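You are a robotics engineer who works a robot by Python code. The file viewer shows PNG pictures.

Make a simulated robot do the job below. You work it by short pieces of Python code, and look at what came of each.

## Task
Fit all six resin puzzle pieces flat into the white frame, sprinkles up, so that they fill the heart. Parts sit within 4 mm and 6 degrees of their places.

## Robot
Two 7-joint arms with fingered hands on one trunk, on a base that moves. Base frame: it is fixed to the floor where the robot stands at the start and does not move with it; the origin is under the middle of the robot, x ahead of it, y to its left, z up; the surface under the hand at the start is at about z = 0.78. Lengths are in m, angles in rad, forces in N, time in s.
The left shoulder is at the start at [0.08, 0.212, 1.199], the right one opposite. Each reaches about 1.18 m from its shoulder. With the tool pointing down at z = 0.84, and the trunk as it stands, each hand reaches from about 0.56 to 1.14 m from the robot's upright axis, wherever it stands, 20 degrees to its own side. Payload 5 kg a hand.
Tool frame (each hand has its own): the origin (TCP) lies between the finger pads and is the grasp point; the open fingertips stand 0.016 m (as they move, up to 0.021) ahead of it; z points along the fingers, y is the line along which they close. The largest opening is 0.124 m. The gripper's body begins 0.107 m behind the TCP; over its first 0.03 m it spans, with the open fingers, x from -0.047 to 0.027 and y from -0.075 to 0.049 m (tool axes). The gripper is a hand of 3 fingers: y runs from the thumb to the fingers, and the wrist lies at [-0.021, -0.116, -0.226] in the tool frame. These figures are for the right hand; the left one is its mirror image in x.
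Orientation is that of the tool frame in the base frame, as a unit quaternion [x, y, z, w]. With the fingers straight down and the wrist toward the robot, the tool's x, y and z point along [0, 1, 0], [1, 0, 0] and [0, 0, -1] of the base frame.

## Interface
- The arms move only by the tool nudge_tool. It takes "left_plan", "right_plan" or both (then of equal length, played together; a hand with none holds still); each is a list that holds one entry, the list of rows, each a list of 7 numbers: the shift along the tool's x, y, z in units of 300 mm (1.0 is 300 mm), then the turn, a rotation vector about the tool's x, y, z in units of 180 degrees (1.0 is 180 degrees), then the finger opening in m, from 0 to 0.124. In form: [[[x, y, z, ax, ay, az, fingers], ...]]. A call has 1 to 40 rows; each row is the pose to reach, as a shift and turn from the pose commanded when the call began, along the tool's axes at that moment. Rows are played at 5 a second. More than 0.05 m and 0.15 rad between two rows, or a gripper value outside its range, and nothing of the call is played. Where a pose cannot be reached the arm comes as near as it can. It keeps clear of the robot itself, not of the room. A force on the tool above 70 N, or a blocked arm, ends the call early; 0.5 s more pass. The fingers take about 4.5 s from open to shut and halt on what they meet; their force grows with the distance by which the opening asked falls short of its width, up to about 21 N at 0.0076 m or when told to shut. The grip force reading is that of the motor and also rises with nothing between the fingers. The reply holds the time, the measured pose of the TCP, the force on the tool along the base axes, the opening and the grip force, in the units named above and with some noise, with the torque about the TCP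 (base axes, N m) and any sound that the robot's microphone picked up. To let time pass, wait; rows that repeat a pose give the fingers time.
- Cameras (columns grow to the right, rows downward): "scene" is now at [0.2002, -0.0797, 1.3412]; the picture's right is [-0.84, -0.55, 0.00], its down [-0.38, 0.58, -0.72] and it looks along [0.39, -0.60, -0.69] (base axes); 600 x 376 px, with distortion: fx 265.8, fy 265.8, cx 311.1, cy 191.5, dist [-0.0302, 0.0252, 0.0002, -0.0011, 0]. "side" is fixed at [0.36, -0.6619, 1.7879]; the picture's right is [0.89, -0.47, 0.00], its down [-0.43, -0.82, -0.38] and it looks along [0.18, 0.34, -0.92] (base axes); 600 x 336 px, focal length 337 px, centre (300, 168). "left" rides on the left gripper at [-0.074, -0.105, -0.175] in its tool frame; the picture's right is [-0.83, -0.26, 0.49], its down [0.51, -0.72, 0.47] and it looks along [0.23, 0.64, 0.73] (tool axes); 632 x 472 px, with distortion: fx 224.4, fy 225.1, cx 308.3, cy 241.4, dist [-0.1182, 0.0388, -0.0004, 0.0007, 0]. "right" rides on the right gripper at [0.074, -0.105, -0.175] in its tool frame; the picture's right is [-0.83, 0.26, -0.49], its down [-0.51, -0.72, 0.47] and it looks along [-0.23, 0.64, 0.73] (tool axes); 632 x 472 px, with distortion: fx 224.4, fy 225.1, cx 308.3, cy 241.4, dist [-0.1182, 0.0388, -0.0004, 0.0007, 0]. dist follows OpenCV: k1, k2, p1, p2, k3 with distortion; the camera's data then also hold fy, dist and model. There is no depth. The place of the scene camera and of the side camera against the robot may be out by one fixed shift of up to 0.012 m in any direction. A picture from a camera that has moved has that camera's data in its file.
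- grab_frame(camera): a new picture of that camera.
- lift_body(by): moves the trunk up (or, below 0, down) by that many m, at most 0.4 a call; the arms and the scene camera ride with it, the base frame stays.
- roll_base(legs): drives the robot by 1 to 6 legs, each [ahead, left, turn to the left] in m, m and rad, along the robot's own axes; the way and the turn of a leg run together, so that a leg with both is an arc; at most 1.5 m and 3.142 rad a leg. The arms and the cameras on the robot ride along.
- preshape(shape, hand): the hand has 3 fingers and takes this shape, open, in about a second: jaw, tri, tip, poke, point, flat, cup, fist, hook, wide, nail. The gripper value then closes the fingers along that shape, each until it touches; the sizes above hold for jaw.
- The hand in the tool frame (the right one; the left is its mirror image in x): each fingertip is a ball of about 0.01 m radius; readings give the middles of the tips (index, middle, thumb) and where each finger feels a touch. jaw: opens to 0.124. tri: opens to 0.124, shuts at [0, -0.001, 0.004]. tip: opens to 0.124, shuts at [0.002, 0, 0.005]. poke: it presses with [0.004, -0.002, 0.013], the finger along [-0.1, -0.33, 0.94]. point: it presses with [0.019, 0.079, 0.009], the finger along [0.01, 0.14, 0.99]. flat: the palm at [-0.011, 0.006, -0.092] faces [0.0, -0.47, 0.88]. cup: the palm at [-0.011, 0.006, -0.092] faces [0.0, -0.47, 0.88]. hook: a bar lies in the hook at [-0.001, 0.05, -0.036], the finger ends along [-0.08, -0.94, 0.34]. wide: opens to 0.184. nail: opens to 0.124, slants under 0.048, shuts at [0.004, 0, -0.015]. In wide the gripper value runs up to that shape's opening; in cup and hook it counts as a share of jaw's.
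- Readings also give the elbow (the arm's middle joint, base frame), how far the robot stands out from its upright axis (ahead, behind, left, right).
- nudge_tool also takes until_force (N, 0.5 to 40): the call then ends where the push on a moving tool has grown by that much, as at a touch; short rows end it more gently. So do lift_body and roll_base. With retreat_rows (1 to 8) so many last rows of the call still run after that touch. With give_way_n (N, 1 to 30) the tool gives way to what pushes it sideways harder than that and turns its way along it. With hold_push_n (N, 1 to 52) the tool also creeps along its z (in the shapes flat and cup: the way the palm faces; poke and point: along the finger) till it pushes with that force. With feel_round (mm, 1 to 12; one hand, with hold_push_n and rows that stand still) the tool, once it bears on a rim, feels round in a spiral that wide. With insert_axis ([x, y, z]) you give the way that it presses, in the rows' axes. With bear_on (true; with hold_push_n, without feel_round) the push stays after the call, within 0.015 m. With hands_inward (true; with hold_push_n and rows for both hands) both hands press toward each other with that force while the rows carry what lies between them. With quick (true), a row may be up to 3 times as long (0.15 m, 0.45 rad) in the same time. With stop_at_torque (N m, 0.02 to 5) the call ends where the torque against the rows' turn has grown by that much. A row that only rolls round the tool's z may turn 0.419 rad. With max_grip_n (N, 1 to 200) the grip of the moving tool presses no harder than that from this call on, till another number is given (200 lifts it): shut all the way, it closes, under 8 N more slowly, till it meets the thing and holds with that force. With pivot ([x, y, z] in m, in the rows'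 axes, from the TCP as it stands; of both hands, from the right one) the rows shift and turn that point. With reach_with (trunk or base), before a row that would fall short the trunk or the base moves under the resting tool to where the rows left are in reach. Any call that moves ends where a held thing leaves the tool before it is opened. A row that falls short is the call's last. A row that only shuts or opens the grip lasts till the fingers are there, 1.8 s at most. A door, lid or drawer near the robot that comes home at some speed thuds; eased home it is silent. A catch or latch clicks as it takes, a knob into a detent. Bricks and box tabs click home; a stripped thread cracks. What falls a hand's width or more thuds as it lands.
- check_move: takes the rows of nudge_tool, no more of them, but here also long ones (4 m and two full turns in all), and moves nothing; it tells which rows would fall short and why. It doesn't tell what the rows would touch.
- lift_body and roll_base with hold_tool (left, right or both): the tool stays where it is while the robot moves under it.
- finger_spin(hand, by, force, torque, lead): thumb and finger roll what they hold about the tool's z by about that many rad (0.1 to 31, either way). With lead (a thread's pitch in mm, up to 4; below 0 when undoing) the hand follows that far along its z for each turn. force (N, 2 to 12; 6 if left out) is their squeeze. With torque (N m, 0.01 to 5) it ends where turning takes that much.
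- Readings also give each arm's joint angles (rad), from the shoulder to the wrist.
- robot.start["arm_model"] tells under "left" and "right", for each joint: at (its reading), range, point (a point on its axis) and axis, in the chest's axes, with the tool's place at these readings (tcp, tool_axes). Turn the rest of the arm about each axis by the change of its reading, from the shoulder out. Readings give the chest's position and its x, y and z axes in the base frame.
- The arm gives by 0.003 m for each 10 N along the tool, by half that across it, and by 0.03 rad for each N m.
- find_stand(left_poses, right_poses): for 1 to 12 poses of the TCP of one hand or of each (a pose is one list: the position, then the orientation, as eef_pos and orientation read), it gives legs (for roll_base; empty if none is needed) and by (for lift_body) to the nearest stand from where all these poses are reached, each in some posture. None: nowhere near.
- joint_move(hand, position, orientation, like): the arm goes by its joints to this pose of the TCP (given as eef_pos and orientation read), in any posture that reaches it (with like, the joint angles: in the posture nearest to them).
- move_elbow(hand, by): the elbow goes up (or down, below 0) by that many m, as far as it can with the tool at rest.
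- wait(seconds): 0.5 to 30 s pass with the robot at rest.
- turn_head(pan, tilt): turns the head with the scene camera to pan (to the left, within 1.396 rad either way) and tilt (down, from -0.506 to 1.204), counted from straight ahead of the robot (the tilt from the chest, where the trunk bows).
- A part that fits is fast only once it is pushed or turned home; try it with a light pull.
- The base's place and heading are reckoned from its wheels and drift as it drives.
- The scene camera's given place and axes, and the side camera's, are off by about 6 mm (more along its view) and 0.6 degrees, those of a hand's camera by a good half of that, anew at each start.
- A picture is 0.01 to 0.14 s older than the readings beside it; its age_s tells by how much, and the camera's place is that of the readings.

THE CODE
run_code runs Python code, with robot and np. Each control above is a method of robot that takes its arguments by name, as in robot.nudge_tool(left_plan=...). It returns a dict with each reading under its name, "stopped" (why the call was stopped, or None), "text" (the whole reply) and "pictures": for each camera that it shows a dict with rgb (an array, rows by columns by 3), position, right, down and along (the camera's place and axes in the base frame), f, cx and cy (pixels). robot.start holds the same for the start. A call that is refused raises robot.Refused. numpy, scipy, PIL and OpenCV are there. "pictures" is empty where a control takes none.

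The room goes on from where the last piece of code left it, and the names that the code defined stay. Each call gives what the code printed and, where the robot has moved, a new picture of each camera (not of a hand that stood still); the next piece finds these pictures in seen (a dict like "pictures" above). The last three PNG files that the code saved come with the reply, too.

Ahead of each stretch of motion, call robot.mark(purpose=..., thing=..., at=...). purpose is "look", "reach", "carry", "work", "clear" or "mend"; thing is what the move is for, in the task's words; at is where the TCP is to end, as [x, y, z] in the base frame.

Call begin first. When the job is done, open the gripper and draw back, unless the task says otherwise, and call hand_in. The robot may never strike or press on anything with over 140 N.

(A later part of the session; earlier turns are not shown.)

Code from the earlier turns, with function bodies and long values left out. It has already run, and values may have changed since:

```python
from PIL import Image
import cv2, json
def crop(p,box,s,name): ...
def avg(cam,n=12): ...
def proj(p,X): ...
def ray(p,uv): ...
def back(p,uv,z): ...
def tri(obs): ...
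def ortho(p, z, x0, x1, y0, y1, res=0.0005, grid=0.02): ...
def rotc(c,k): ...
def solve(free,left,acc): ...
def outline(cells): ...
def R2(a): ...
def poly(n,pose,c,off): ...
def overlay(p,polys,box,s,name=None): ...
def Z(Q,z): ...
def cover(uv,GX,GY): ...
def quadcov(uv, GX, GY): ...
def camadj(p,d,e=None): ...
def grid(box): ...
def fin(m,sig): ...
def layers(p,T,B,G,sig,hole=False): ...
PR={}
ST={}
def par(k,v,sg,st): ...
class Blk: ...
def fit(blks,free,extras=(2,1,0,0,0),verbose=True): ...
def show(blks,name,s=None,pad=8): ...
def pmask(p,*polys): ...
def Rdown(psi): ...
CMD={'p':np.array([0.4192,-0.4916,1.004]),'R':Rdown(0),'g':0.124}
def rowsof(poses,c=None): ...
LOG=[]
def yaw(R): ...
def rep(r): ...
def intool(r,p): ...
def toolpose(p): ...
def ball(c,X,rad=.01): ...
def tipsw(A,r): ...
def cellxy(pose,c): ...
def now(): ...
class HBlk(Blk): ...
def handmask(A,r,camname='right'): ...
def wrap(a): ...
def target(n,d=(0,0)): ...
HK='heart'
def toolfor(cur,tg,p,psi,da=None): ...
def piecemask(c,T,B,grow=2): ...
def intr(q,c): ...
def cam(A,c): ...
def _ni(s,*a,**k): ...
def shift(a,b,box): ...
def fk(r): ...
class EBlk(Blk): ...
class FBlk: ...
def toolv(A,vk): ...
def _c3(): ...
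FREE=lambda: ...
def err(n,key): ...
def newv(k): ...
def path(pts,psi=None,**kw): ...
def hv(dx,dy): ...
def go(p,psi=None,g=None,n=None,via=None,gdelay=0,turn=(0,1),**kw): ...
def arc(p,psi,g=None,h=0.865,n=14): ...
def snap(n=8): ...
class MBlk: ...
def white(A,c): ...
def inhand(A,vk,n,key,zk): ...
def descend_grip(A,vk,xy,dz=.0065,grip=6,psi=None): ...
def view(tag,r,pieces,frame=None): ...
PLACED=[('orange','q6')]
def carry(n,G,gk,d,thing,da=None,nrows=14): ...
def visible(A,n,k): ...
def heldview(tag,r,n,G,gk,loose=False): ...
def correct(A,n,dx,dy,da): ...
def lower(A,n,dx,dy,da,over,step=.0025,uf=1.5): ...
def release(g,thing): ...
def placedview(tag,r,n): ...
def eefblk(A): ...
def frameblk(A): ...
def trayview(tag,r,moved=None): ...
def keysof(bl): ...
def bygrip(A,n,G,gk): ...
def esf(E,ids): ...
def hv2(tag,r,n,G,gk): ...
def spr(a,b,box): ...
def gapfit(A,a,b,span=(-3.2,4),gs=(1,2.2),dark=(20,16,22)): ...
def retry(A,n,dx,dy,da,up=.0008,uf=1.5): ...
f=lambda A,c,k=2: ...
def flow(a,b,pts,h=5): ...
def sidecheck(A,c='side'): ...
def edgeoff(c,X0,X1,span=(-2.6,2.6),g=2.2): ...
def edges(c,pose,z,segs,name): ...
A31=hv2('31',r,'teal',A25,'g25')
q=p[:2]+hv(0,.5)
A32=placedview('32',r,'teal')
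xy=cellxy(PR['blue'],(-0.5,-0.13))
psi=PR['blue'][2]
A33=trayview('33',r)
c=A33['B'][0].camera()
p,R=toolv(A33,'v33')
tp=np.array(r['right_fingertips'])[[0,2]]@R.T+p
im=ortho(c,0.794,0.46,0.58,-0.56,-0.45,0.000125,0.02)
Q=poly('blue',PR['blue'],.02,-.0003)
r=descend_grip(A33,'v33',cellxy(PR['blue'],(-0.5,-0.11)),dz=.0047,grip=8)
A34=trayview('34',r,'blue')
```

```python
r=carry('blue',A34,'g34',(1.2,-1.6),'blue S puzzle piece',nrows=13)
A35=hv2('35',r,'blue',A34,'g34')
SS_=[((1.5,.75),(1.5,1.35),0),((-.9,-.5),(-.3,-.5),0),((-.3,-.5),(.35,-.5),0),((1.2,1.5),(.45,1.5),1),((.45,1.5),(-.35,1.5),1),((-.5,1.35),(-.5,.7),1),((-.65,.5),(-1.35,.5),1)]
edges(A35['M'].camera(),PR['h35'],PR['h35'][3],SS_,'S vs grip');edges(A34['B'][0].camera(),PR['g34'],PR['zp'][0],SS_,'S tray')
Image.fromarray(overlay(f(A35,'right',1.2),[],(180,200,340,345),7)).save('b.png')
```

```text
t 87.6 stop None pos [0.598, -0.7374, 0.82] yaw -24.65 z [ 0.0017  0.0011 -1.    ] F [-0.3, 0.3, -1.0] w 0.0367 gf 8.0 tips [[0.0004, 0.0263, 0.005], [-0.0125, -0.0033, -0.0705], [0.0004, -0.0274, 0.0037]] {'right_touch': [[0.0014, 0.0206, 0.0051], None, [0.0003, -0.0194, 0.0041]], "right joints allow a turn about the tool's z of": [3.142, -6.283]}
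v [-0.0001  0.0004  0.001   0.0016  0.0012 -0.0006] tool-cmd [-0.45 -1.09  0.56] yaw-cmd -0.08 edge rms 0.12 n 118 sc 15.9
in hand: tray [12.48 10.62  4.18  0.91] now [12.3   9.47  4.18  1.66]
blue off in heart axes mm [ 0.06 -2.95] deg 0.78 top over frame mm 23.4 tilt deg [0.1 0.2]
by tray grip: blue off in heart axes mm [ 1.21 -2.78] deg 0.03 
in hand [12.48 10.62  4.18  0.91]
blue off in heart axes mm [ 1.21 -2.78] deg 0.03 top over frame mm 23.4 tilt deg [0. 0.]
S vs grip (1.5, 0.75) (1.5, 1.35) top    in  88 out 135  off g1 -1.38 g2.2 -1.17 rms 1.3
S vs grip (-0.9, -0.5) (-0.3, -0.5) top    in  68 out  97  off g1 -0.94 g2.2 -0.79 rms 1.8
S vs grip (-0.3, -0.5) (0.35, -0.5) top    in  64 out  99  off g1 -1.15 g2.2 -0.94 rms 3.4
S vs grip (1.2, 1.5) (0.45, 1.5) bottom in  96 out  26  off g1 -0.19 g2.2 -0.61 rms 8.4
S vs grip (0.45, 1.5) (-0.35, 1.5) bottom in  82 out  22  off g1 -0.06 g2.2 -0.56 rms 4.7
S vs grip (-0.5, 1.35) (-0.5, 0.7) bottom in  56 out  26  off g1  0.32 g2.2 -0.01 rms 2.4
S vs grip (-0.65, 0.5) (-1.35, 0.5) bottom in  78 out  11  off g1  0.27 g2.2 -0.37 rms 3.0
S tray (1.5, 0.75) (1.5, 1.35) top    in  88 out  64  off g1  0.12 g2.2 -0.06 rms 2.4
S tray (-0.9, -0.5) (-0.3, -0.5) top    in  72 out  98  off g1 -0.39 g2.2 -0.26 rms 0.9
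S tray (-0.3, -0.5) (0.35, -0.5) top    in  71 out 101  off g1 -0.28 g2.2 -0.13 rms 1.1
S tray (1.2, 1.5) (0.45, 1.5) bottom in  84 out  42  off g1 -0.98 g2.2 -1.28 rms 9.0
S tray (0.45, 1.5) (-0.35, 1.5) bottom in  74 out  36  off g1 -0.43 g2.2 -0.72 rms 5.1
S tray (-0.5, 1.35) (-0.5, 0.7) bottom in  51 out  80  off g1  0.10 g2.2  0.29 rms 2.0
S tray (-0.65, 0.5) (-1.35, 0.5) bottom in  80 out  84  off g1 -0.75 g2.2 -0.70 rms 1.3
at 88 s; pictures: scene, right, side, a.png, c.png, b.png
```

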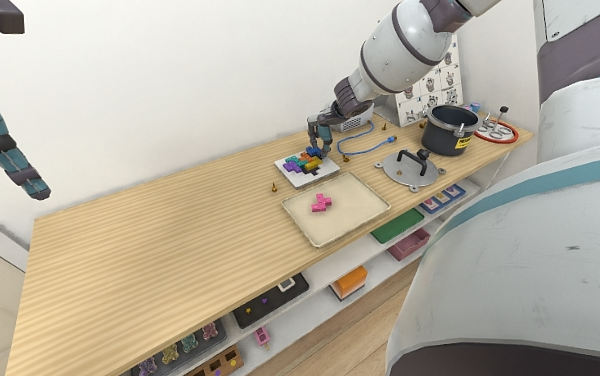

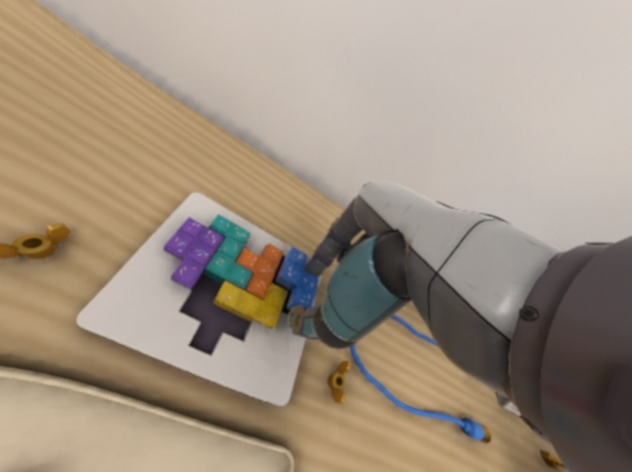

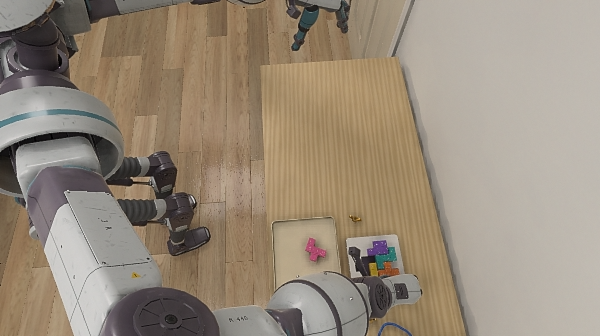

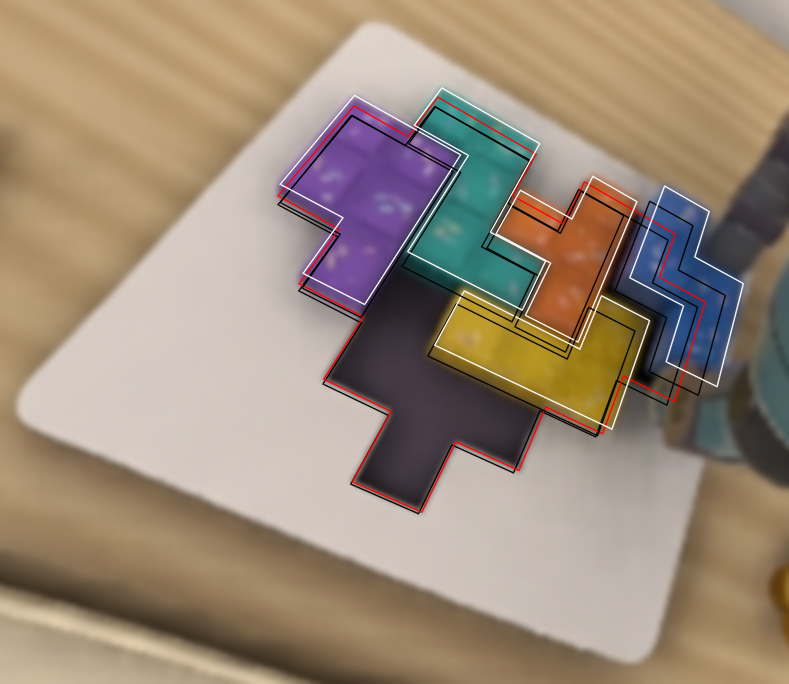

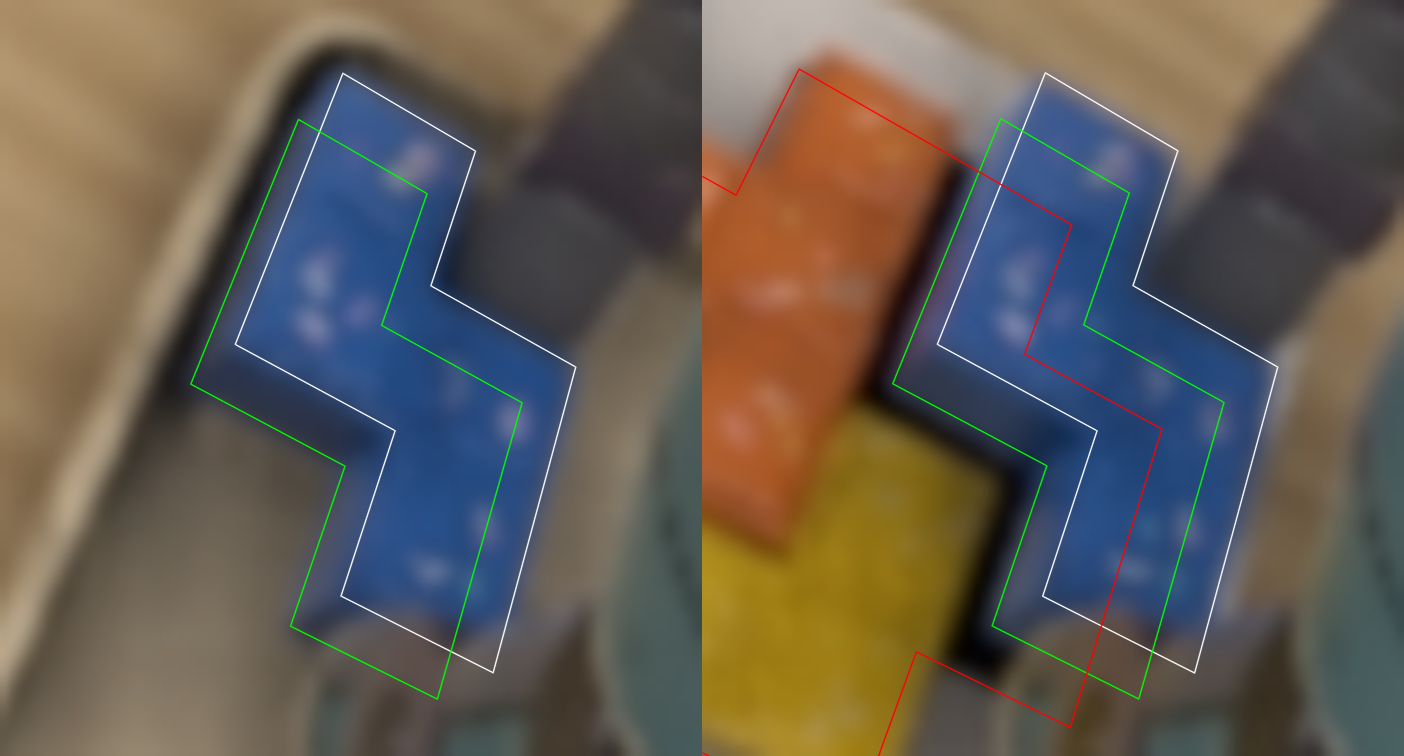

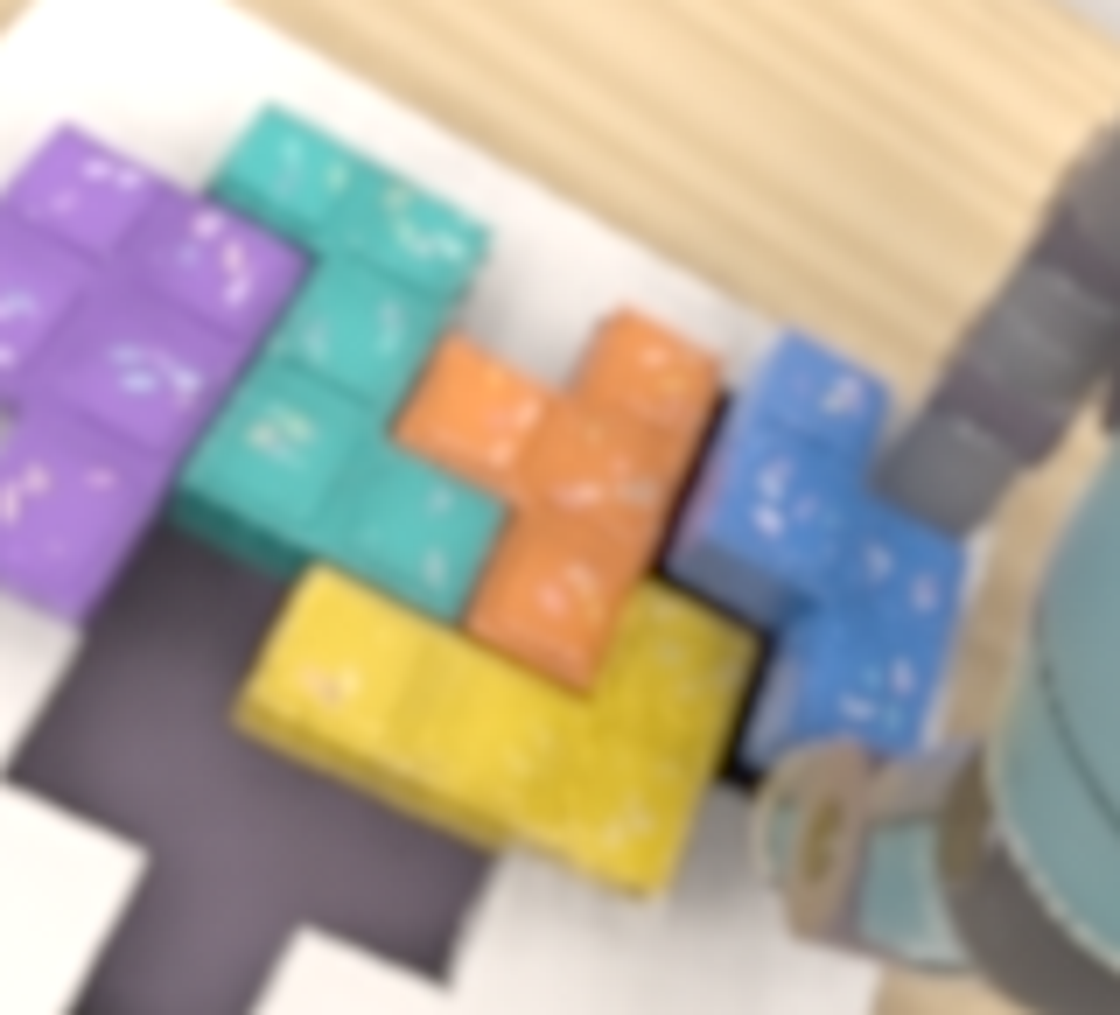

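```python
c=A35['M'].camera()
edges(c,PR[HK],PR['zq'][0],[((3.7,-1.5),(4.4,-1.5),0,(-3,1.8)),((4.4,-1.5),(5.1,-1.5),0,(-3,1.8)),((5.5,-1.35),(5.5,-.65),0),((3.5,-2.35),(3.5,-1.65),0,(-3,1.8)),((2.65,-2.5),(3.35,-2.5),0,(-3,2)),((1.65,-2.5),(2.2,-2.5),0),((2.3,.5),(1.65,.5),1),((1.5,.3),(1.5,-.5),1),((1.5,-.5),(1.5,-1.3),1),((2.5,1.35),(2.5,.7),1),((1.65,1.5),(2.3,1.5),0)],'nb')
r=lower(A35,'blue',0,1.2,0,1.2,step=.0025)
A36=hv2('36',r,'blue',A34,'g34');edges(A36['M'].camera(),PR['h36'],PR['h36'][3],SS_[:3],'S vs grip')
```

```text
nb (3.7, -1.5) (4.4, -1.5) top    in  98 out  17  off g1  0.33 g2.2 -0.15 rms 3.6
nb (4.4, -1.5) (5.1, -1.5) top    in  98 out  11  off g1  0.48 g2.2 -0.05 rms 1.7
nb (5.5, -1.35) (5.5, -0.65) top    in 117 out 166  off g1  0.59 g2.2  0.77 rms 2.2
nb (3.5, -2.35) (3.5, -1.65) top    in 100 out  19  off g1  0.08 g2.2 -0.49 rms 4.7
nb (2.65, -2.5) (3.35, -2.5) top    in  90 out   9  off g1  0.36 g2.2 -0.17 rms 2.0
nb (1.65, -2.5) (2.2, -2.5) top    in 115 out  82  off g1  0.12 g2.2 -0.01 rms 1.4
nb (2.3, 0.5) (1.65, 0.5) bottom in 138 out  37  off g1 -0.50 g2.2 -0.94 rms 3.5
nb (1.5, 0.3) (1.5, -0.5) bottom in  97 out  48  off g1 -0.07 g2.2 -0.31 rms 1.6
nb (1.5, -0.5) (1.5, -1.3) bottom in  92 out  44  off g1 -0.10 g2.2 -0.36 rms 1.9
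nb (2.5, 1.35) (2.5, 0.7) bottom in  44 out  29  off g1 -0.47 g2.2 -0.63 rms 0.8
nb (1.65, 1.5) (2.3, 1.5) top    in  82 out  26  off g1 -0.50 g2.2 -0.85 rms 1.3
t 89.1 stop None pos [0.5993, -0.7374, 0.8104] yaw -24.50 z [ 0.0017  0.0011 -1.    ] F [-1.0, -0.1, 0.8] w 0.0366 gf 7.4 tips [[0.0004, 0.0263, 0.005], [-0.0125, -0.0033, -0.0705], [0.0012, -0.028, 0.0026]] {'right_touch': [[0.0012, 0.0198, 0.0049], None, [0.0009, -0.0193, 0.0034]], "right joints allow a turn about the tool's z of": [3.142, -6.283]}
v [ 0.0003 -0.0005  0.0002  0.0014  0.0011 -0.0001] tool-cmd [-0.92 -2.52  0.76] yaw-cmd -0.10 edge rms 0.11 n 121 sc 13.4
in hand: tray [12.48 10.62  4.18  0.91] now [12.65  9.85  4.17  0.86]
blue off in heart axes mm [ 0.6  -2.91] deg -0.04 top over frame mm 13.6 tilt deg [-0.  0.]
by tray grip: blue off in heart axes mm [ 1.36 -3.09] deg 0.01 
in hand [12.48 10.62  4.18  0.91]
blue off in heart axes mm [ 1.36 -3.09] deg 0.01 top over frame mm 13.6 tilt deg [0. 0.]
S vs grip (1.5, 0.75) (1.5, 1.35) top    in  81 out 136  off g1 -0.84 g2.2 -0.58 rms 2.2
S vs grip (-0.9, -0.5) (-0.3, -0.5) top    in  67 out  93  off g1 -0.39 g2.2 -0.26 rms 0.9
S vs grip (-0.3, -0.5) (0.35, -0.5) top    in  64 out  95  off g1 -0.28 g2.2 -0.11 rms 1.7
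at 89 s; pictures: scene, right, side, a.png, b.png, c.png
```

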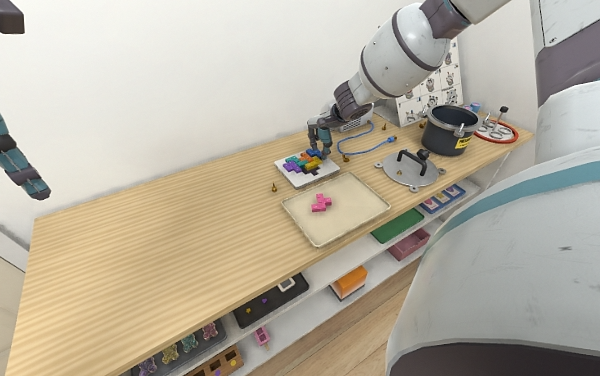

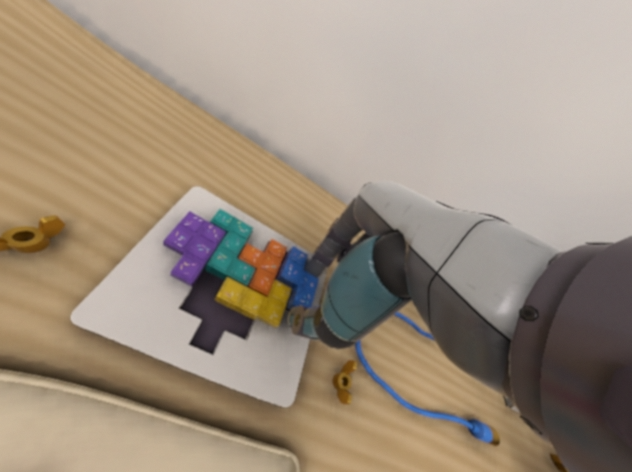

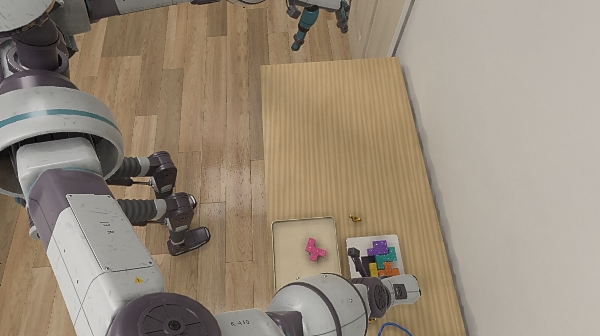

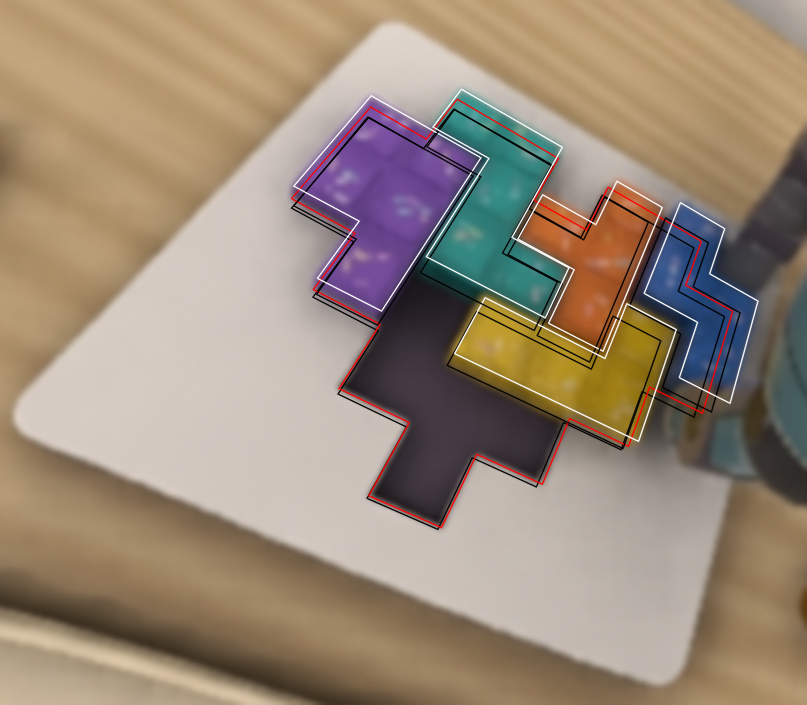

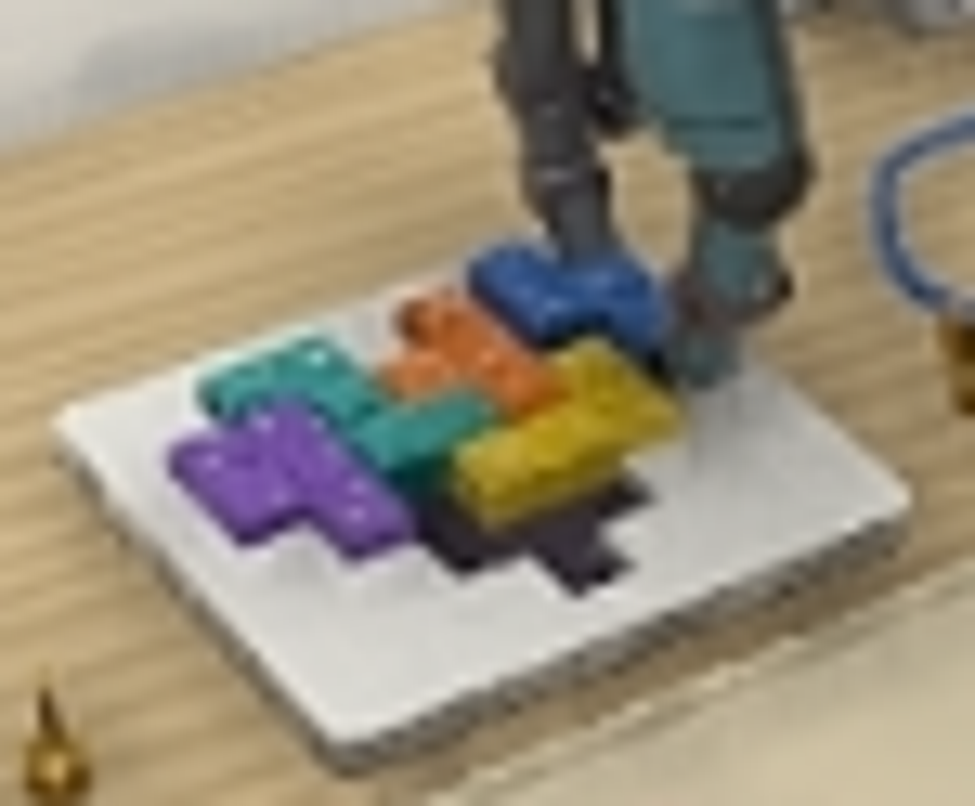

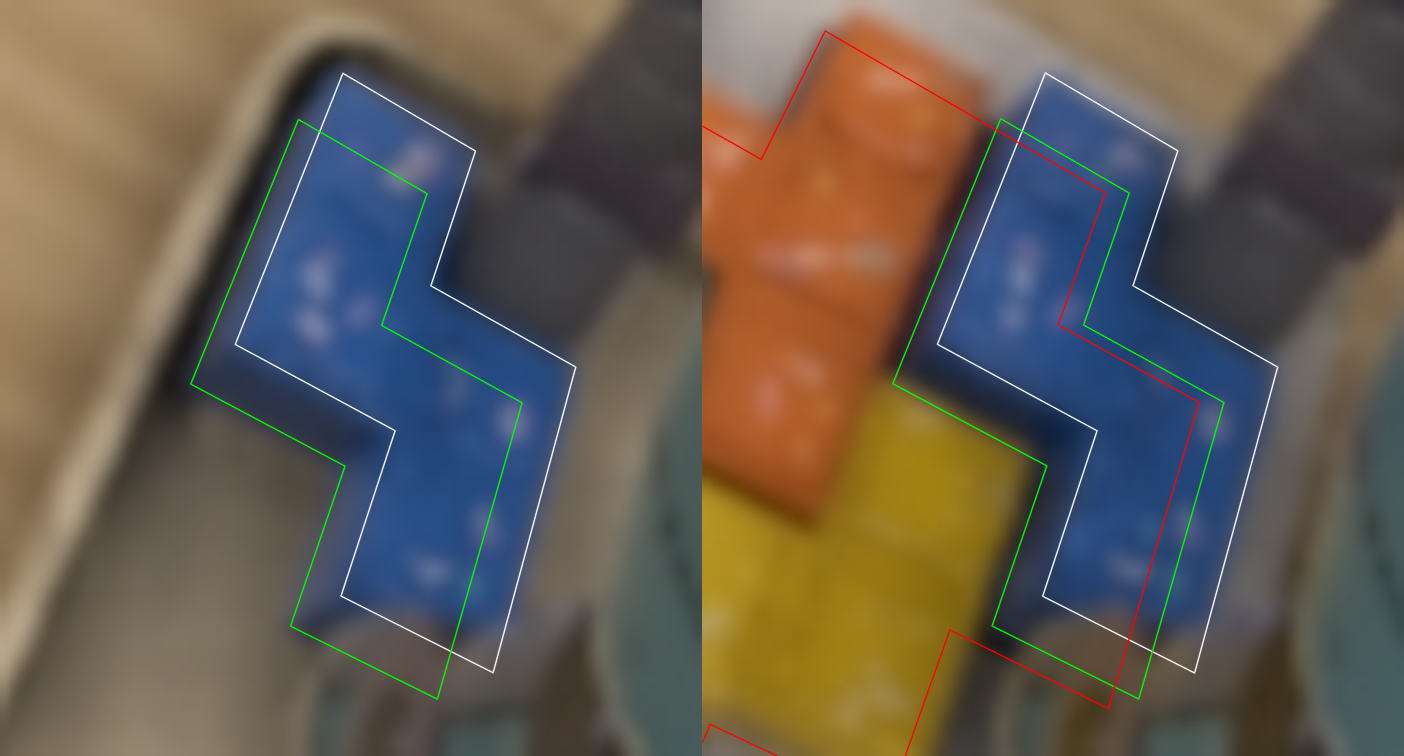

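```python
Image.fromarray(np.hstack([overlay(f(A,'right',1.4),[],(272,243,326,320),9) for A in(A34,A35,A36)])).save('a.png')
pts=[(293,251),(304,257),(289,270),(282,278),(314,281),(312,298),(296,304),(312,266),(292,318)]
for A in(A34,A36):print(flow(A35['right'],A['right'],pts,4))
print(LOG[-2]['right_wrist_torque'],LOG[-1]['right_wrist_torque'])
for A in(A35,A36):
    par('tmp6',PR[A['hk']],[.003,.003,.05,.002,.1,.1],ST[A['hk']]);m=MBlk(A['scene'],'scene',[('blue','tmp6')]+PLACED,mask=handmask(A,A['r'],'scene'),only=['blue'])
    Image.fromarray(overlay(m.camera(),[(g,c) for g,c in zip(m.sub[0].geo(),((255,255,255),(0,255,0)))]+[(b.geo()[0],(255,255,255)) for b in m.sub[1:]],(295,140,330,170),24)).save('b%s.png'%A['hk'])
```

```text
[[1.94, 0.24], [1.02, 0.14], [0.08, 0.04], [-0.46, -0.1], [0.59, -0.11], [0.12, 0.04], [-0.29, 0.24], [0.1, 0.23], [0.37, 0.08]]
[[0.31, -0.72], [0.56, -0.91], [0.2, -0.48], [-0.17, -1.0], [0.35, 0.14], [0.14, -0.01], [0.23, -0.0], [-0.03, 0.42], [-0.09, 0.04]]
[0.01, -0.01, 0.0] [-0.03, -0.03, 0.01]
at 89 s; pictures: a.png, bh35.png, bh36.png
```

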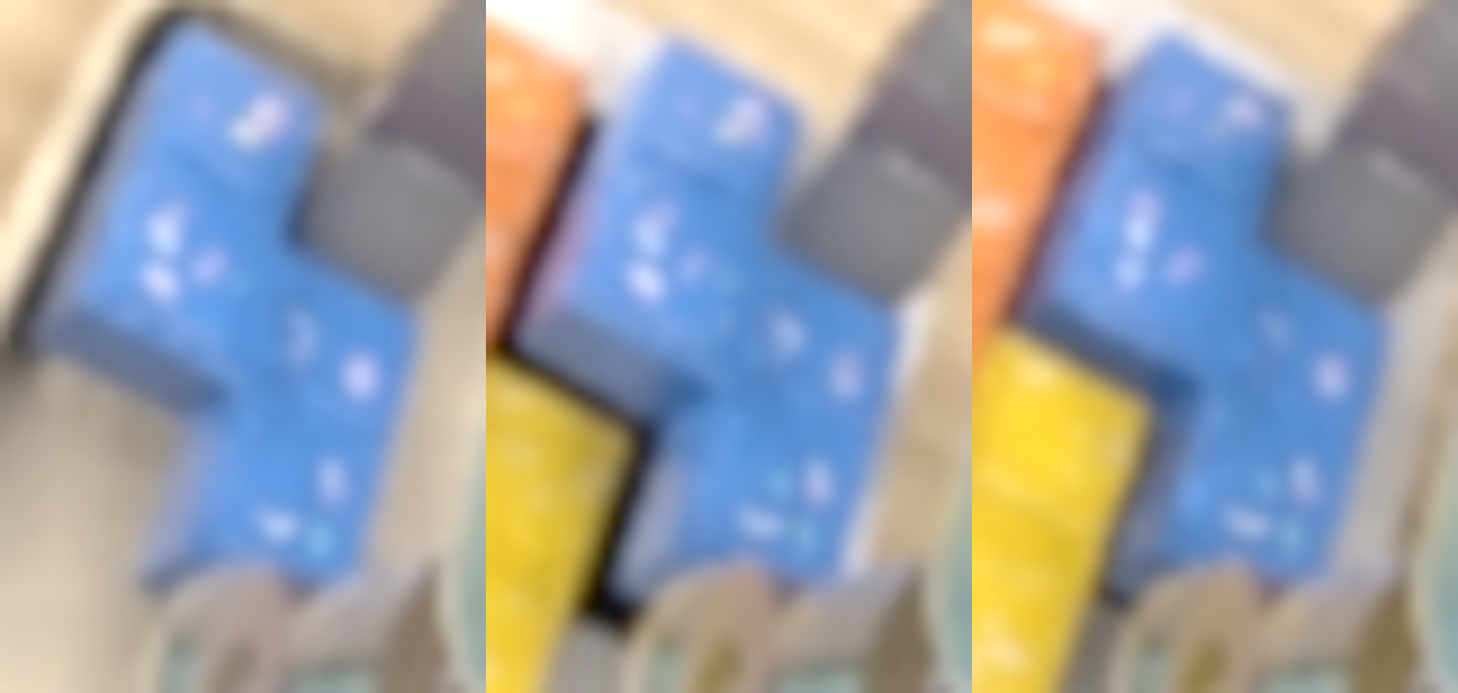

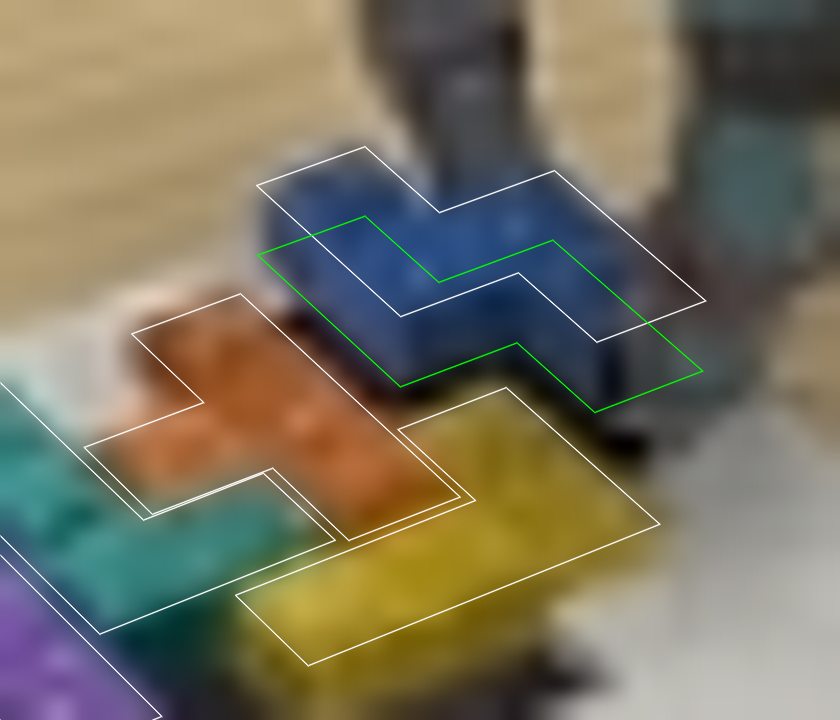

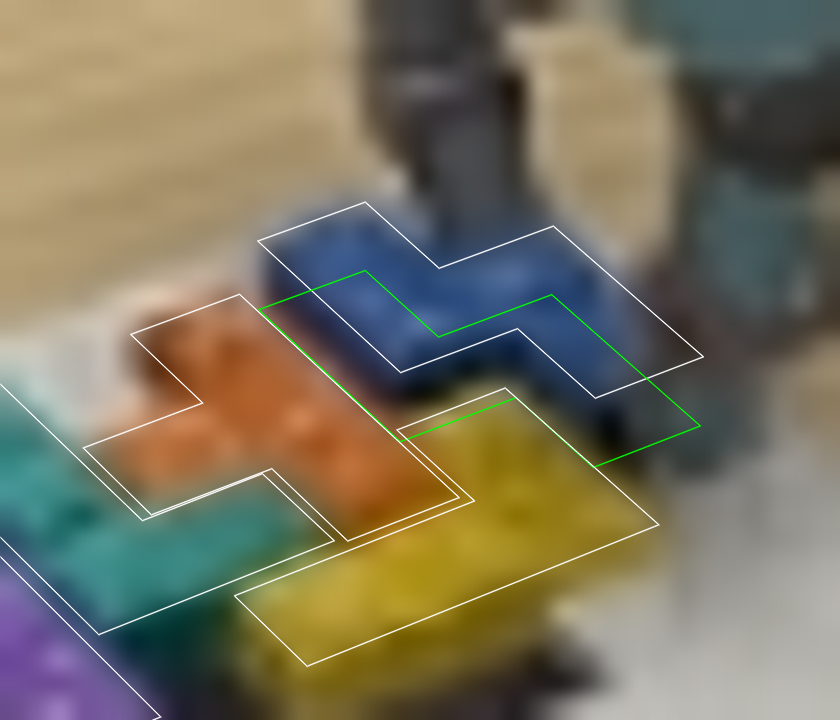

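```python
xy,psi=correct(A36,'blue',-.55,3.1,0);z0=CMD['p'][2]
r=path([(*(xy+CMD['p'][:2])/2,z0,0.),(*xy,z0-.0003,0.)]);print(r['right_wrist_torque'])
A37=hv2('37',r,'blue',A34,'g34')
S2=SS_[:3]+[((-.5,1.35),(-.5,.75),0,(-3,2)),((.5,-.35),(.5,.3),0)]
for A in(A35,A36,A37):edges(A['M'].camera(),PR[A['hk']],PR[A['hk']][3],S2,A['hk'])
Image.fromarray(np.hstack([overlay(f(A,'right',1.4),[],(272,243,326,320),9) for A in(A35,A36,A37)])).save('a.png')
```

```text
t 89.9 stop None pos [0.5995, -0.7334, 0.8095] yaw -24.50 z [ 0.0017  0.0011 -1.    ] F [0.3, -0.5, 0.0] w 0.0366 gf 8.1 tips [[0.0004, 0.0263, 0.005], [-0.0125, -0.0033, -0.0705], [0.0012, -0.028, 0.0026]] {'right_touch': [[0.0013, 0.0204, 0.0044], None, [0.001, -0.0195, 0.0039]], "right joints allow a turn about the tool's z of": [3.142, -6.283]}
[0.01, 0.02, 0.0]
v [-0.0001 -0.0012  0.0008  0.0007  0.0025 -0.0002] tool-cmd [-1.02 -1.84  0.78] yaw-cmd -0.12 edge rms 0.12 n 117 sc 13.1
in hand: tray [12.48 10.62  4.18  0.91] now [12.4   9.33  4.17  0.65]
blue off in heart axes mm [-0.83  0.53] deg -0.27 top over frame mm 13.3 tilt deg [-0.  0.]
by tray grip: blue off in heart axes mm [0.45 0.59] deg -0.01 
in hand [12.48 10.62  4.18  0.91]
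blue off in heart axes mm [0.45 0.59] deg -0.01 top over frame mm 13.3 tilt deg [0. 0.]
h35 (1.5, 0.75) (1.5, 1.35) top    in  88 out 135  off g1 -1.38 g2.2 -1.17 rms 1.3
h35 (-0.9, -0.5) (-0.3, -0.5) top    in  68 out  97  off g1 -0.94 g2.2 -0.79 rms 1.8
h35 (-0.3, -0.5) (0.35, -0.5) top    in  64 out  99  off g1 -1.15 g2.2 -0.94 rms 3.4
h35 (-0.5, 1.35) (-0.5, 0.75) top    in  77 out  56  off g1 -0.22 g2.2 -0.35 rms 1.9
h35 (0.5, -0.35) (0.5, 0.3) top    in  66 out  53  off g1 -1.64 g2.2 -1.74 rms 1.8
h36 (1.5, 0.75) (1.5, 1.35) top    in  81 out 136  off g1 -0.84 g2.2 -0.58 rms 2.2
h36 (-0.9, -0.5) (-0.3, -0.5) top    in  67 out  93  off g1 -0.39 g2.2 -0.26 rms 0.9
h36 (-0.3, -0.5) (0.35, -0.5) top    in  64 out  95  off g1 -0.28 g2.2 -0.11 rms 1.7
h36 (-0.5, 1.35) (-0.5, 0.75) top    in  73 out  38  off g1 -0.31 g2.2 -0.57 rms 1.7
h36 (0.5, -0.35) (0.5, 0.3) top    in  64 out  53  off g1 -1.80 g2.2 -1.89 rms 1.4
h37 (1.5, 0.75) (1.5, 1.35) top    in  82 out 139  off g1 -1.59 g2.2 -1.34 rms 2.1
h37 (-0.9, -0.5) (-0.3, -0.5) top    in  66 out  97  off g1 -0.36 g2.2 -0.21 rms 1.0
h37 (-0.3, -0.5) (0.35, -0.5) top    in  64 out 100  off g1 -0.35 g2.2 -0.16 rms 1.3
h37 (-0.5, 1.35) (-0.5, 0.75) top    in  73 out  37  off g1 -0.02 g2.2 -0.28 rms 1.2
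h37 (0.5, -0.35) (0.5, 0.3) top    in  63 out  52  off g1 -1.74 g2.2 -1.84 rms 1.2
at 90 s; pictures: scene, right, side, b.png, c.png, a.png
```

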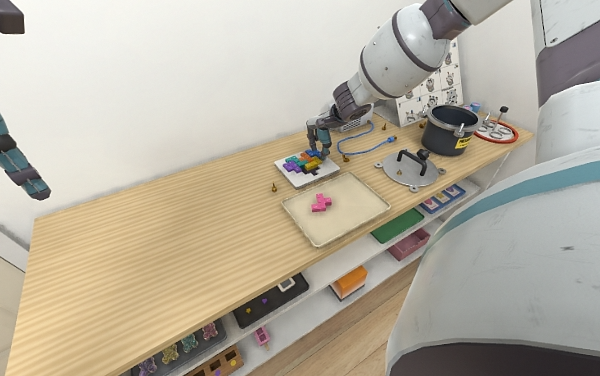

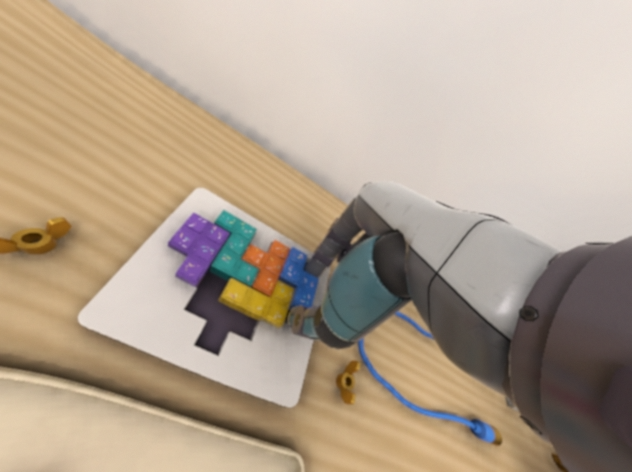

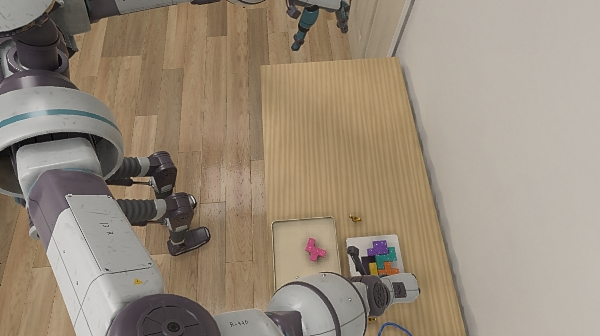

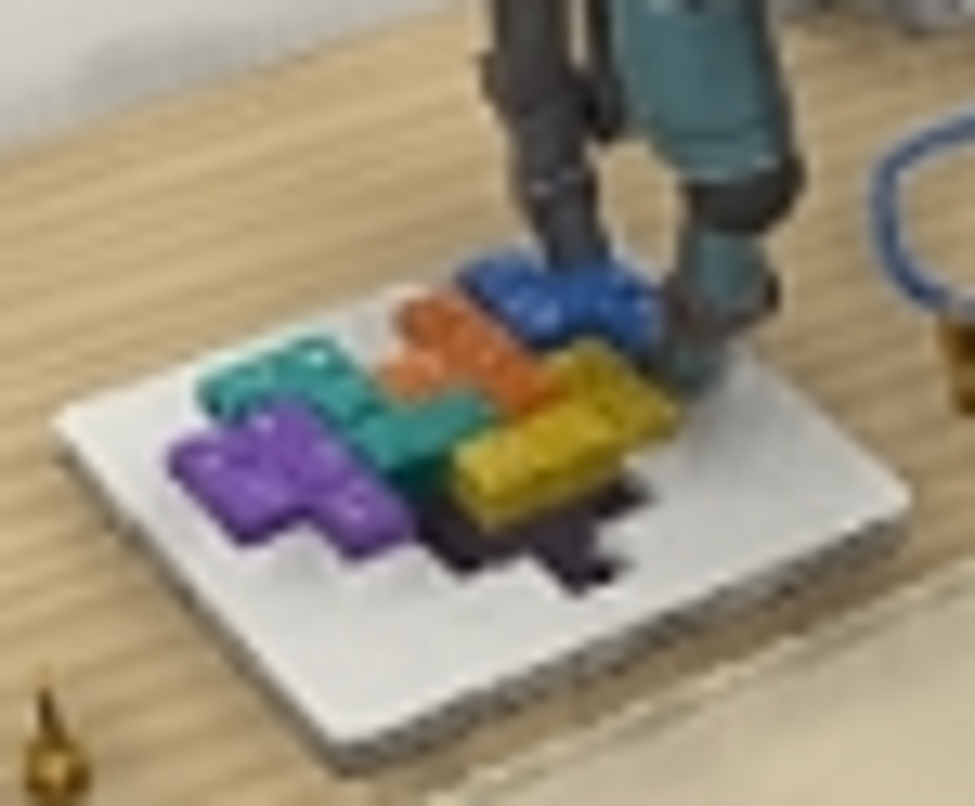

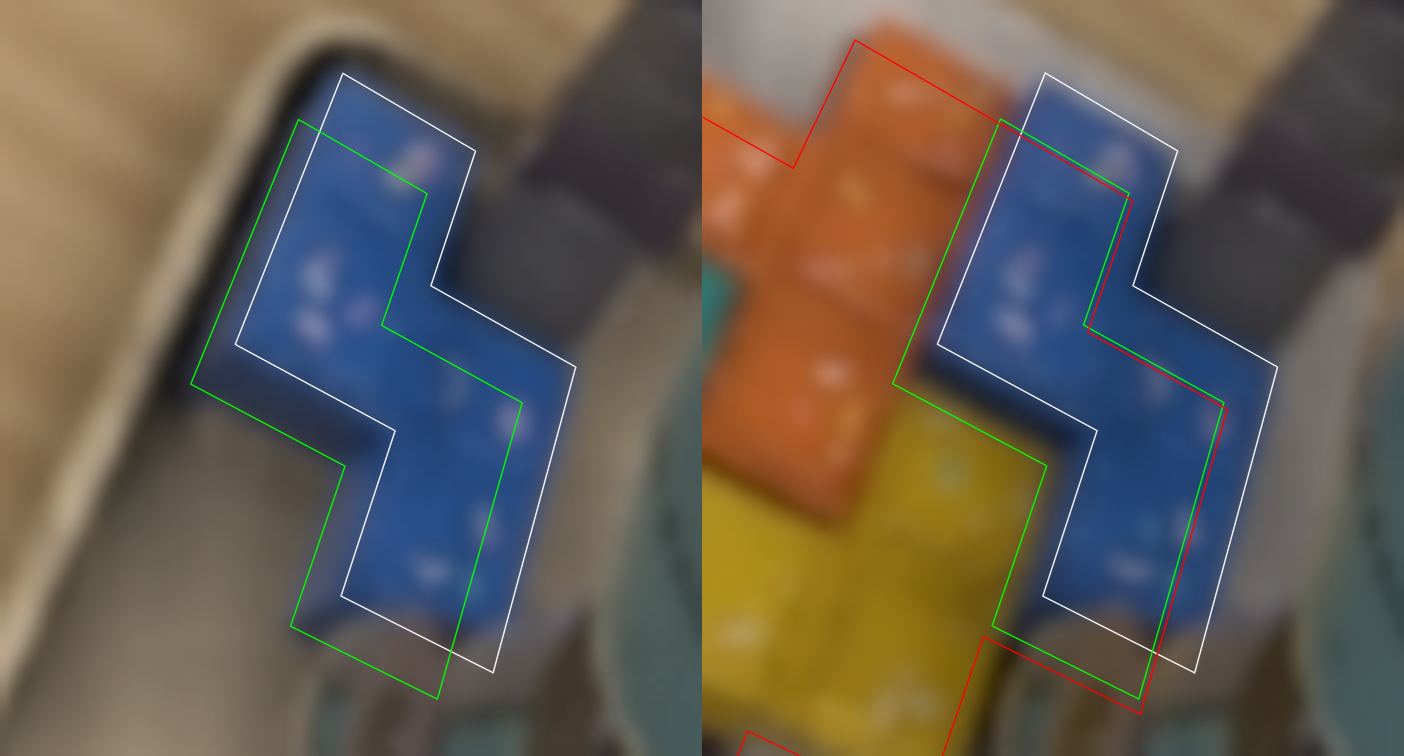

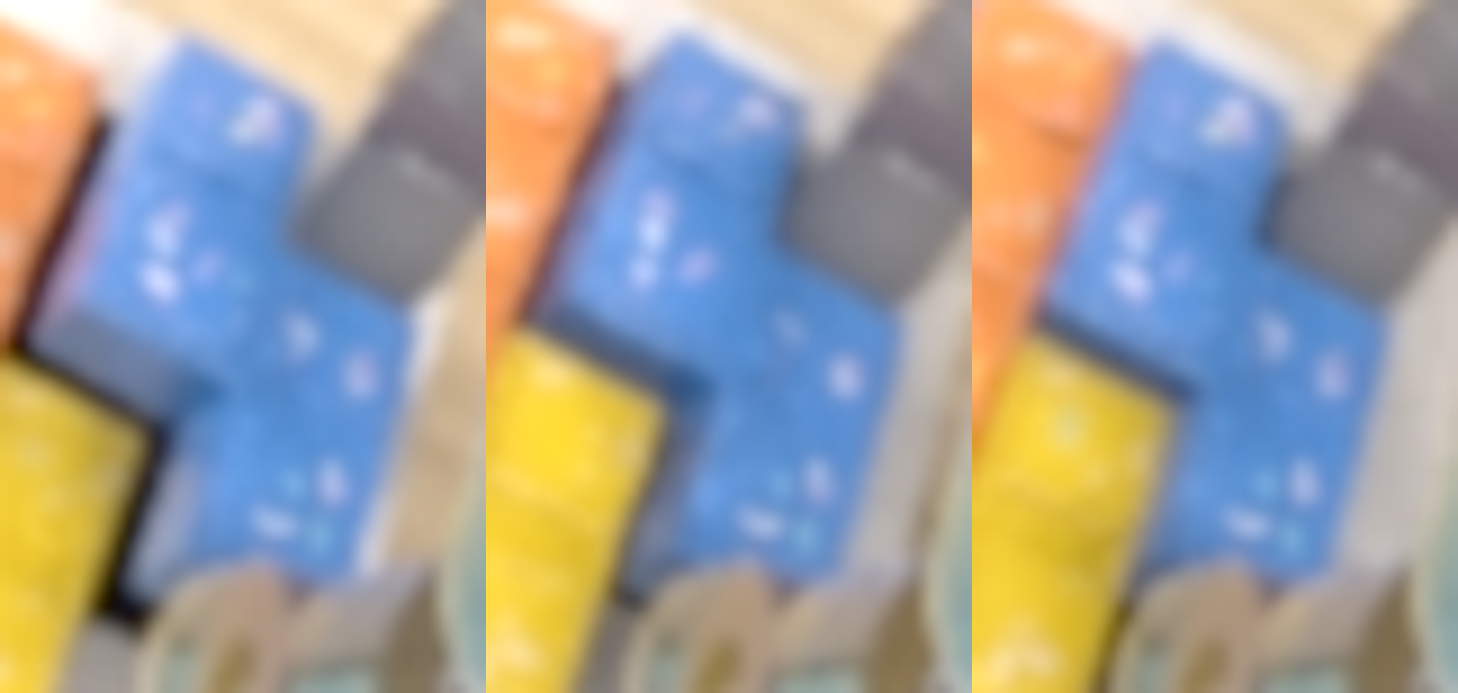

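```python
xy,psi=correct(A37,'blue',.15,-.2,0);z0=CMD['p'][2]
r=path([(*xy,z0-d*1e-3,0.) for d in(.8,1.8,2.8,3.6,4.4,5.2,6,6.8)],until_force=2);print(z0-CMD['p'][2],r['right_wrist_torque'])
A38=hv2('38',r,'blue',A34,'g34')
for A in(A38,):edges(A['M'].camera(),PR[A['hk']],PR[A['hk']][3],S2,A['hk'])
Image.fromarray(np.hstack([overlay(f(A,'right',1.4),[],(272,243,326,320),9) for A in(A37,A38)])).save('a.png')
```

```text
t 91.0 stop stopped in row 3 (right hand): the force on the tool changed by as much as was asked; the commanded pose now lies on the row's line, as far along as the tool got pos [0.601, -0.7342, 0.809] yaw -24.50 z [ 0.0017  0.0011 -1.    ] F [-0.2, -0.8, -0.1] w 0.0367 gf 7.9 tips [[0.0004, 0.0263, 0.005], [-0.0125, -0.0033, -0.0705], [0.0012, -0.028, 0.0026]] {'right_touch': [[0.0007, 0.0198, 0.0049], None, [0.0013, -0.019, 0.0036]], "right joints allow a turn about the tool's z of": [3.142, -6.283], 'stopped in row 3 (right hand)': "the force on the tool changed by as much as was asked; the commanded pose now lies on the row's line, as far along as the tool got"}
0.0012894294851392152 [-0.02, 0.0, 0.0]
v [ 0.0014 -0.001   0.0006  0.0012  0.0012 -0.0002] tool-cmd [-0.51 -2.15  0.43] yaw-cmd -0.12 edge rms 0.11 n 118 sc 12.8
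in hand: tray [12.48 10.62  4.18  0.91] now [12.55  9.11  4.17  0.65]
blue off in heart axes mm [-0.3  0.4] deg -0.27 top over frame mm 11.7 tilt deg [-0. -0.]
by tray grip: blue off in heart axes mm [1.2  0.31] deg -0.01 
in hand [12.48 10.62  4.18  0.91]
blue off in heart axes mm [1.2  0.31] deg -0.01 top over frame mm 11.7 tilt deg [0. 0.]
h38 (1.5, 0.75) (1.5, 1.35) top    in  84 out 138  off g1 -1.58 g2.2 -1.34 rms 1.4
h38 (-0.9, -0.5) (-0.3, -0.5) top    in  67 out 102  off g1 -0.32 g2.2 -0.15 rms 0.9
h38 (-0.3, -0.5) (0.35, -0.5) top    in  66 out 103  off g1 -0.24 g2.2 -0.05 rms 1.6
h38 (-0.5, 1.35) (-0.5, 0.75) top    in  72 out  36  off g1  0.04 g2.2 -0.24 rms 1.5
h38 (0.5, -0.35) (0.5, 0.3) top    in  63 out  52  off g1 -1.58 g2.2 -1.69 rms 1.3
at 91 s; pictures: scene, side, b.png, c.png, a.png
```

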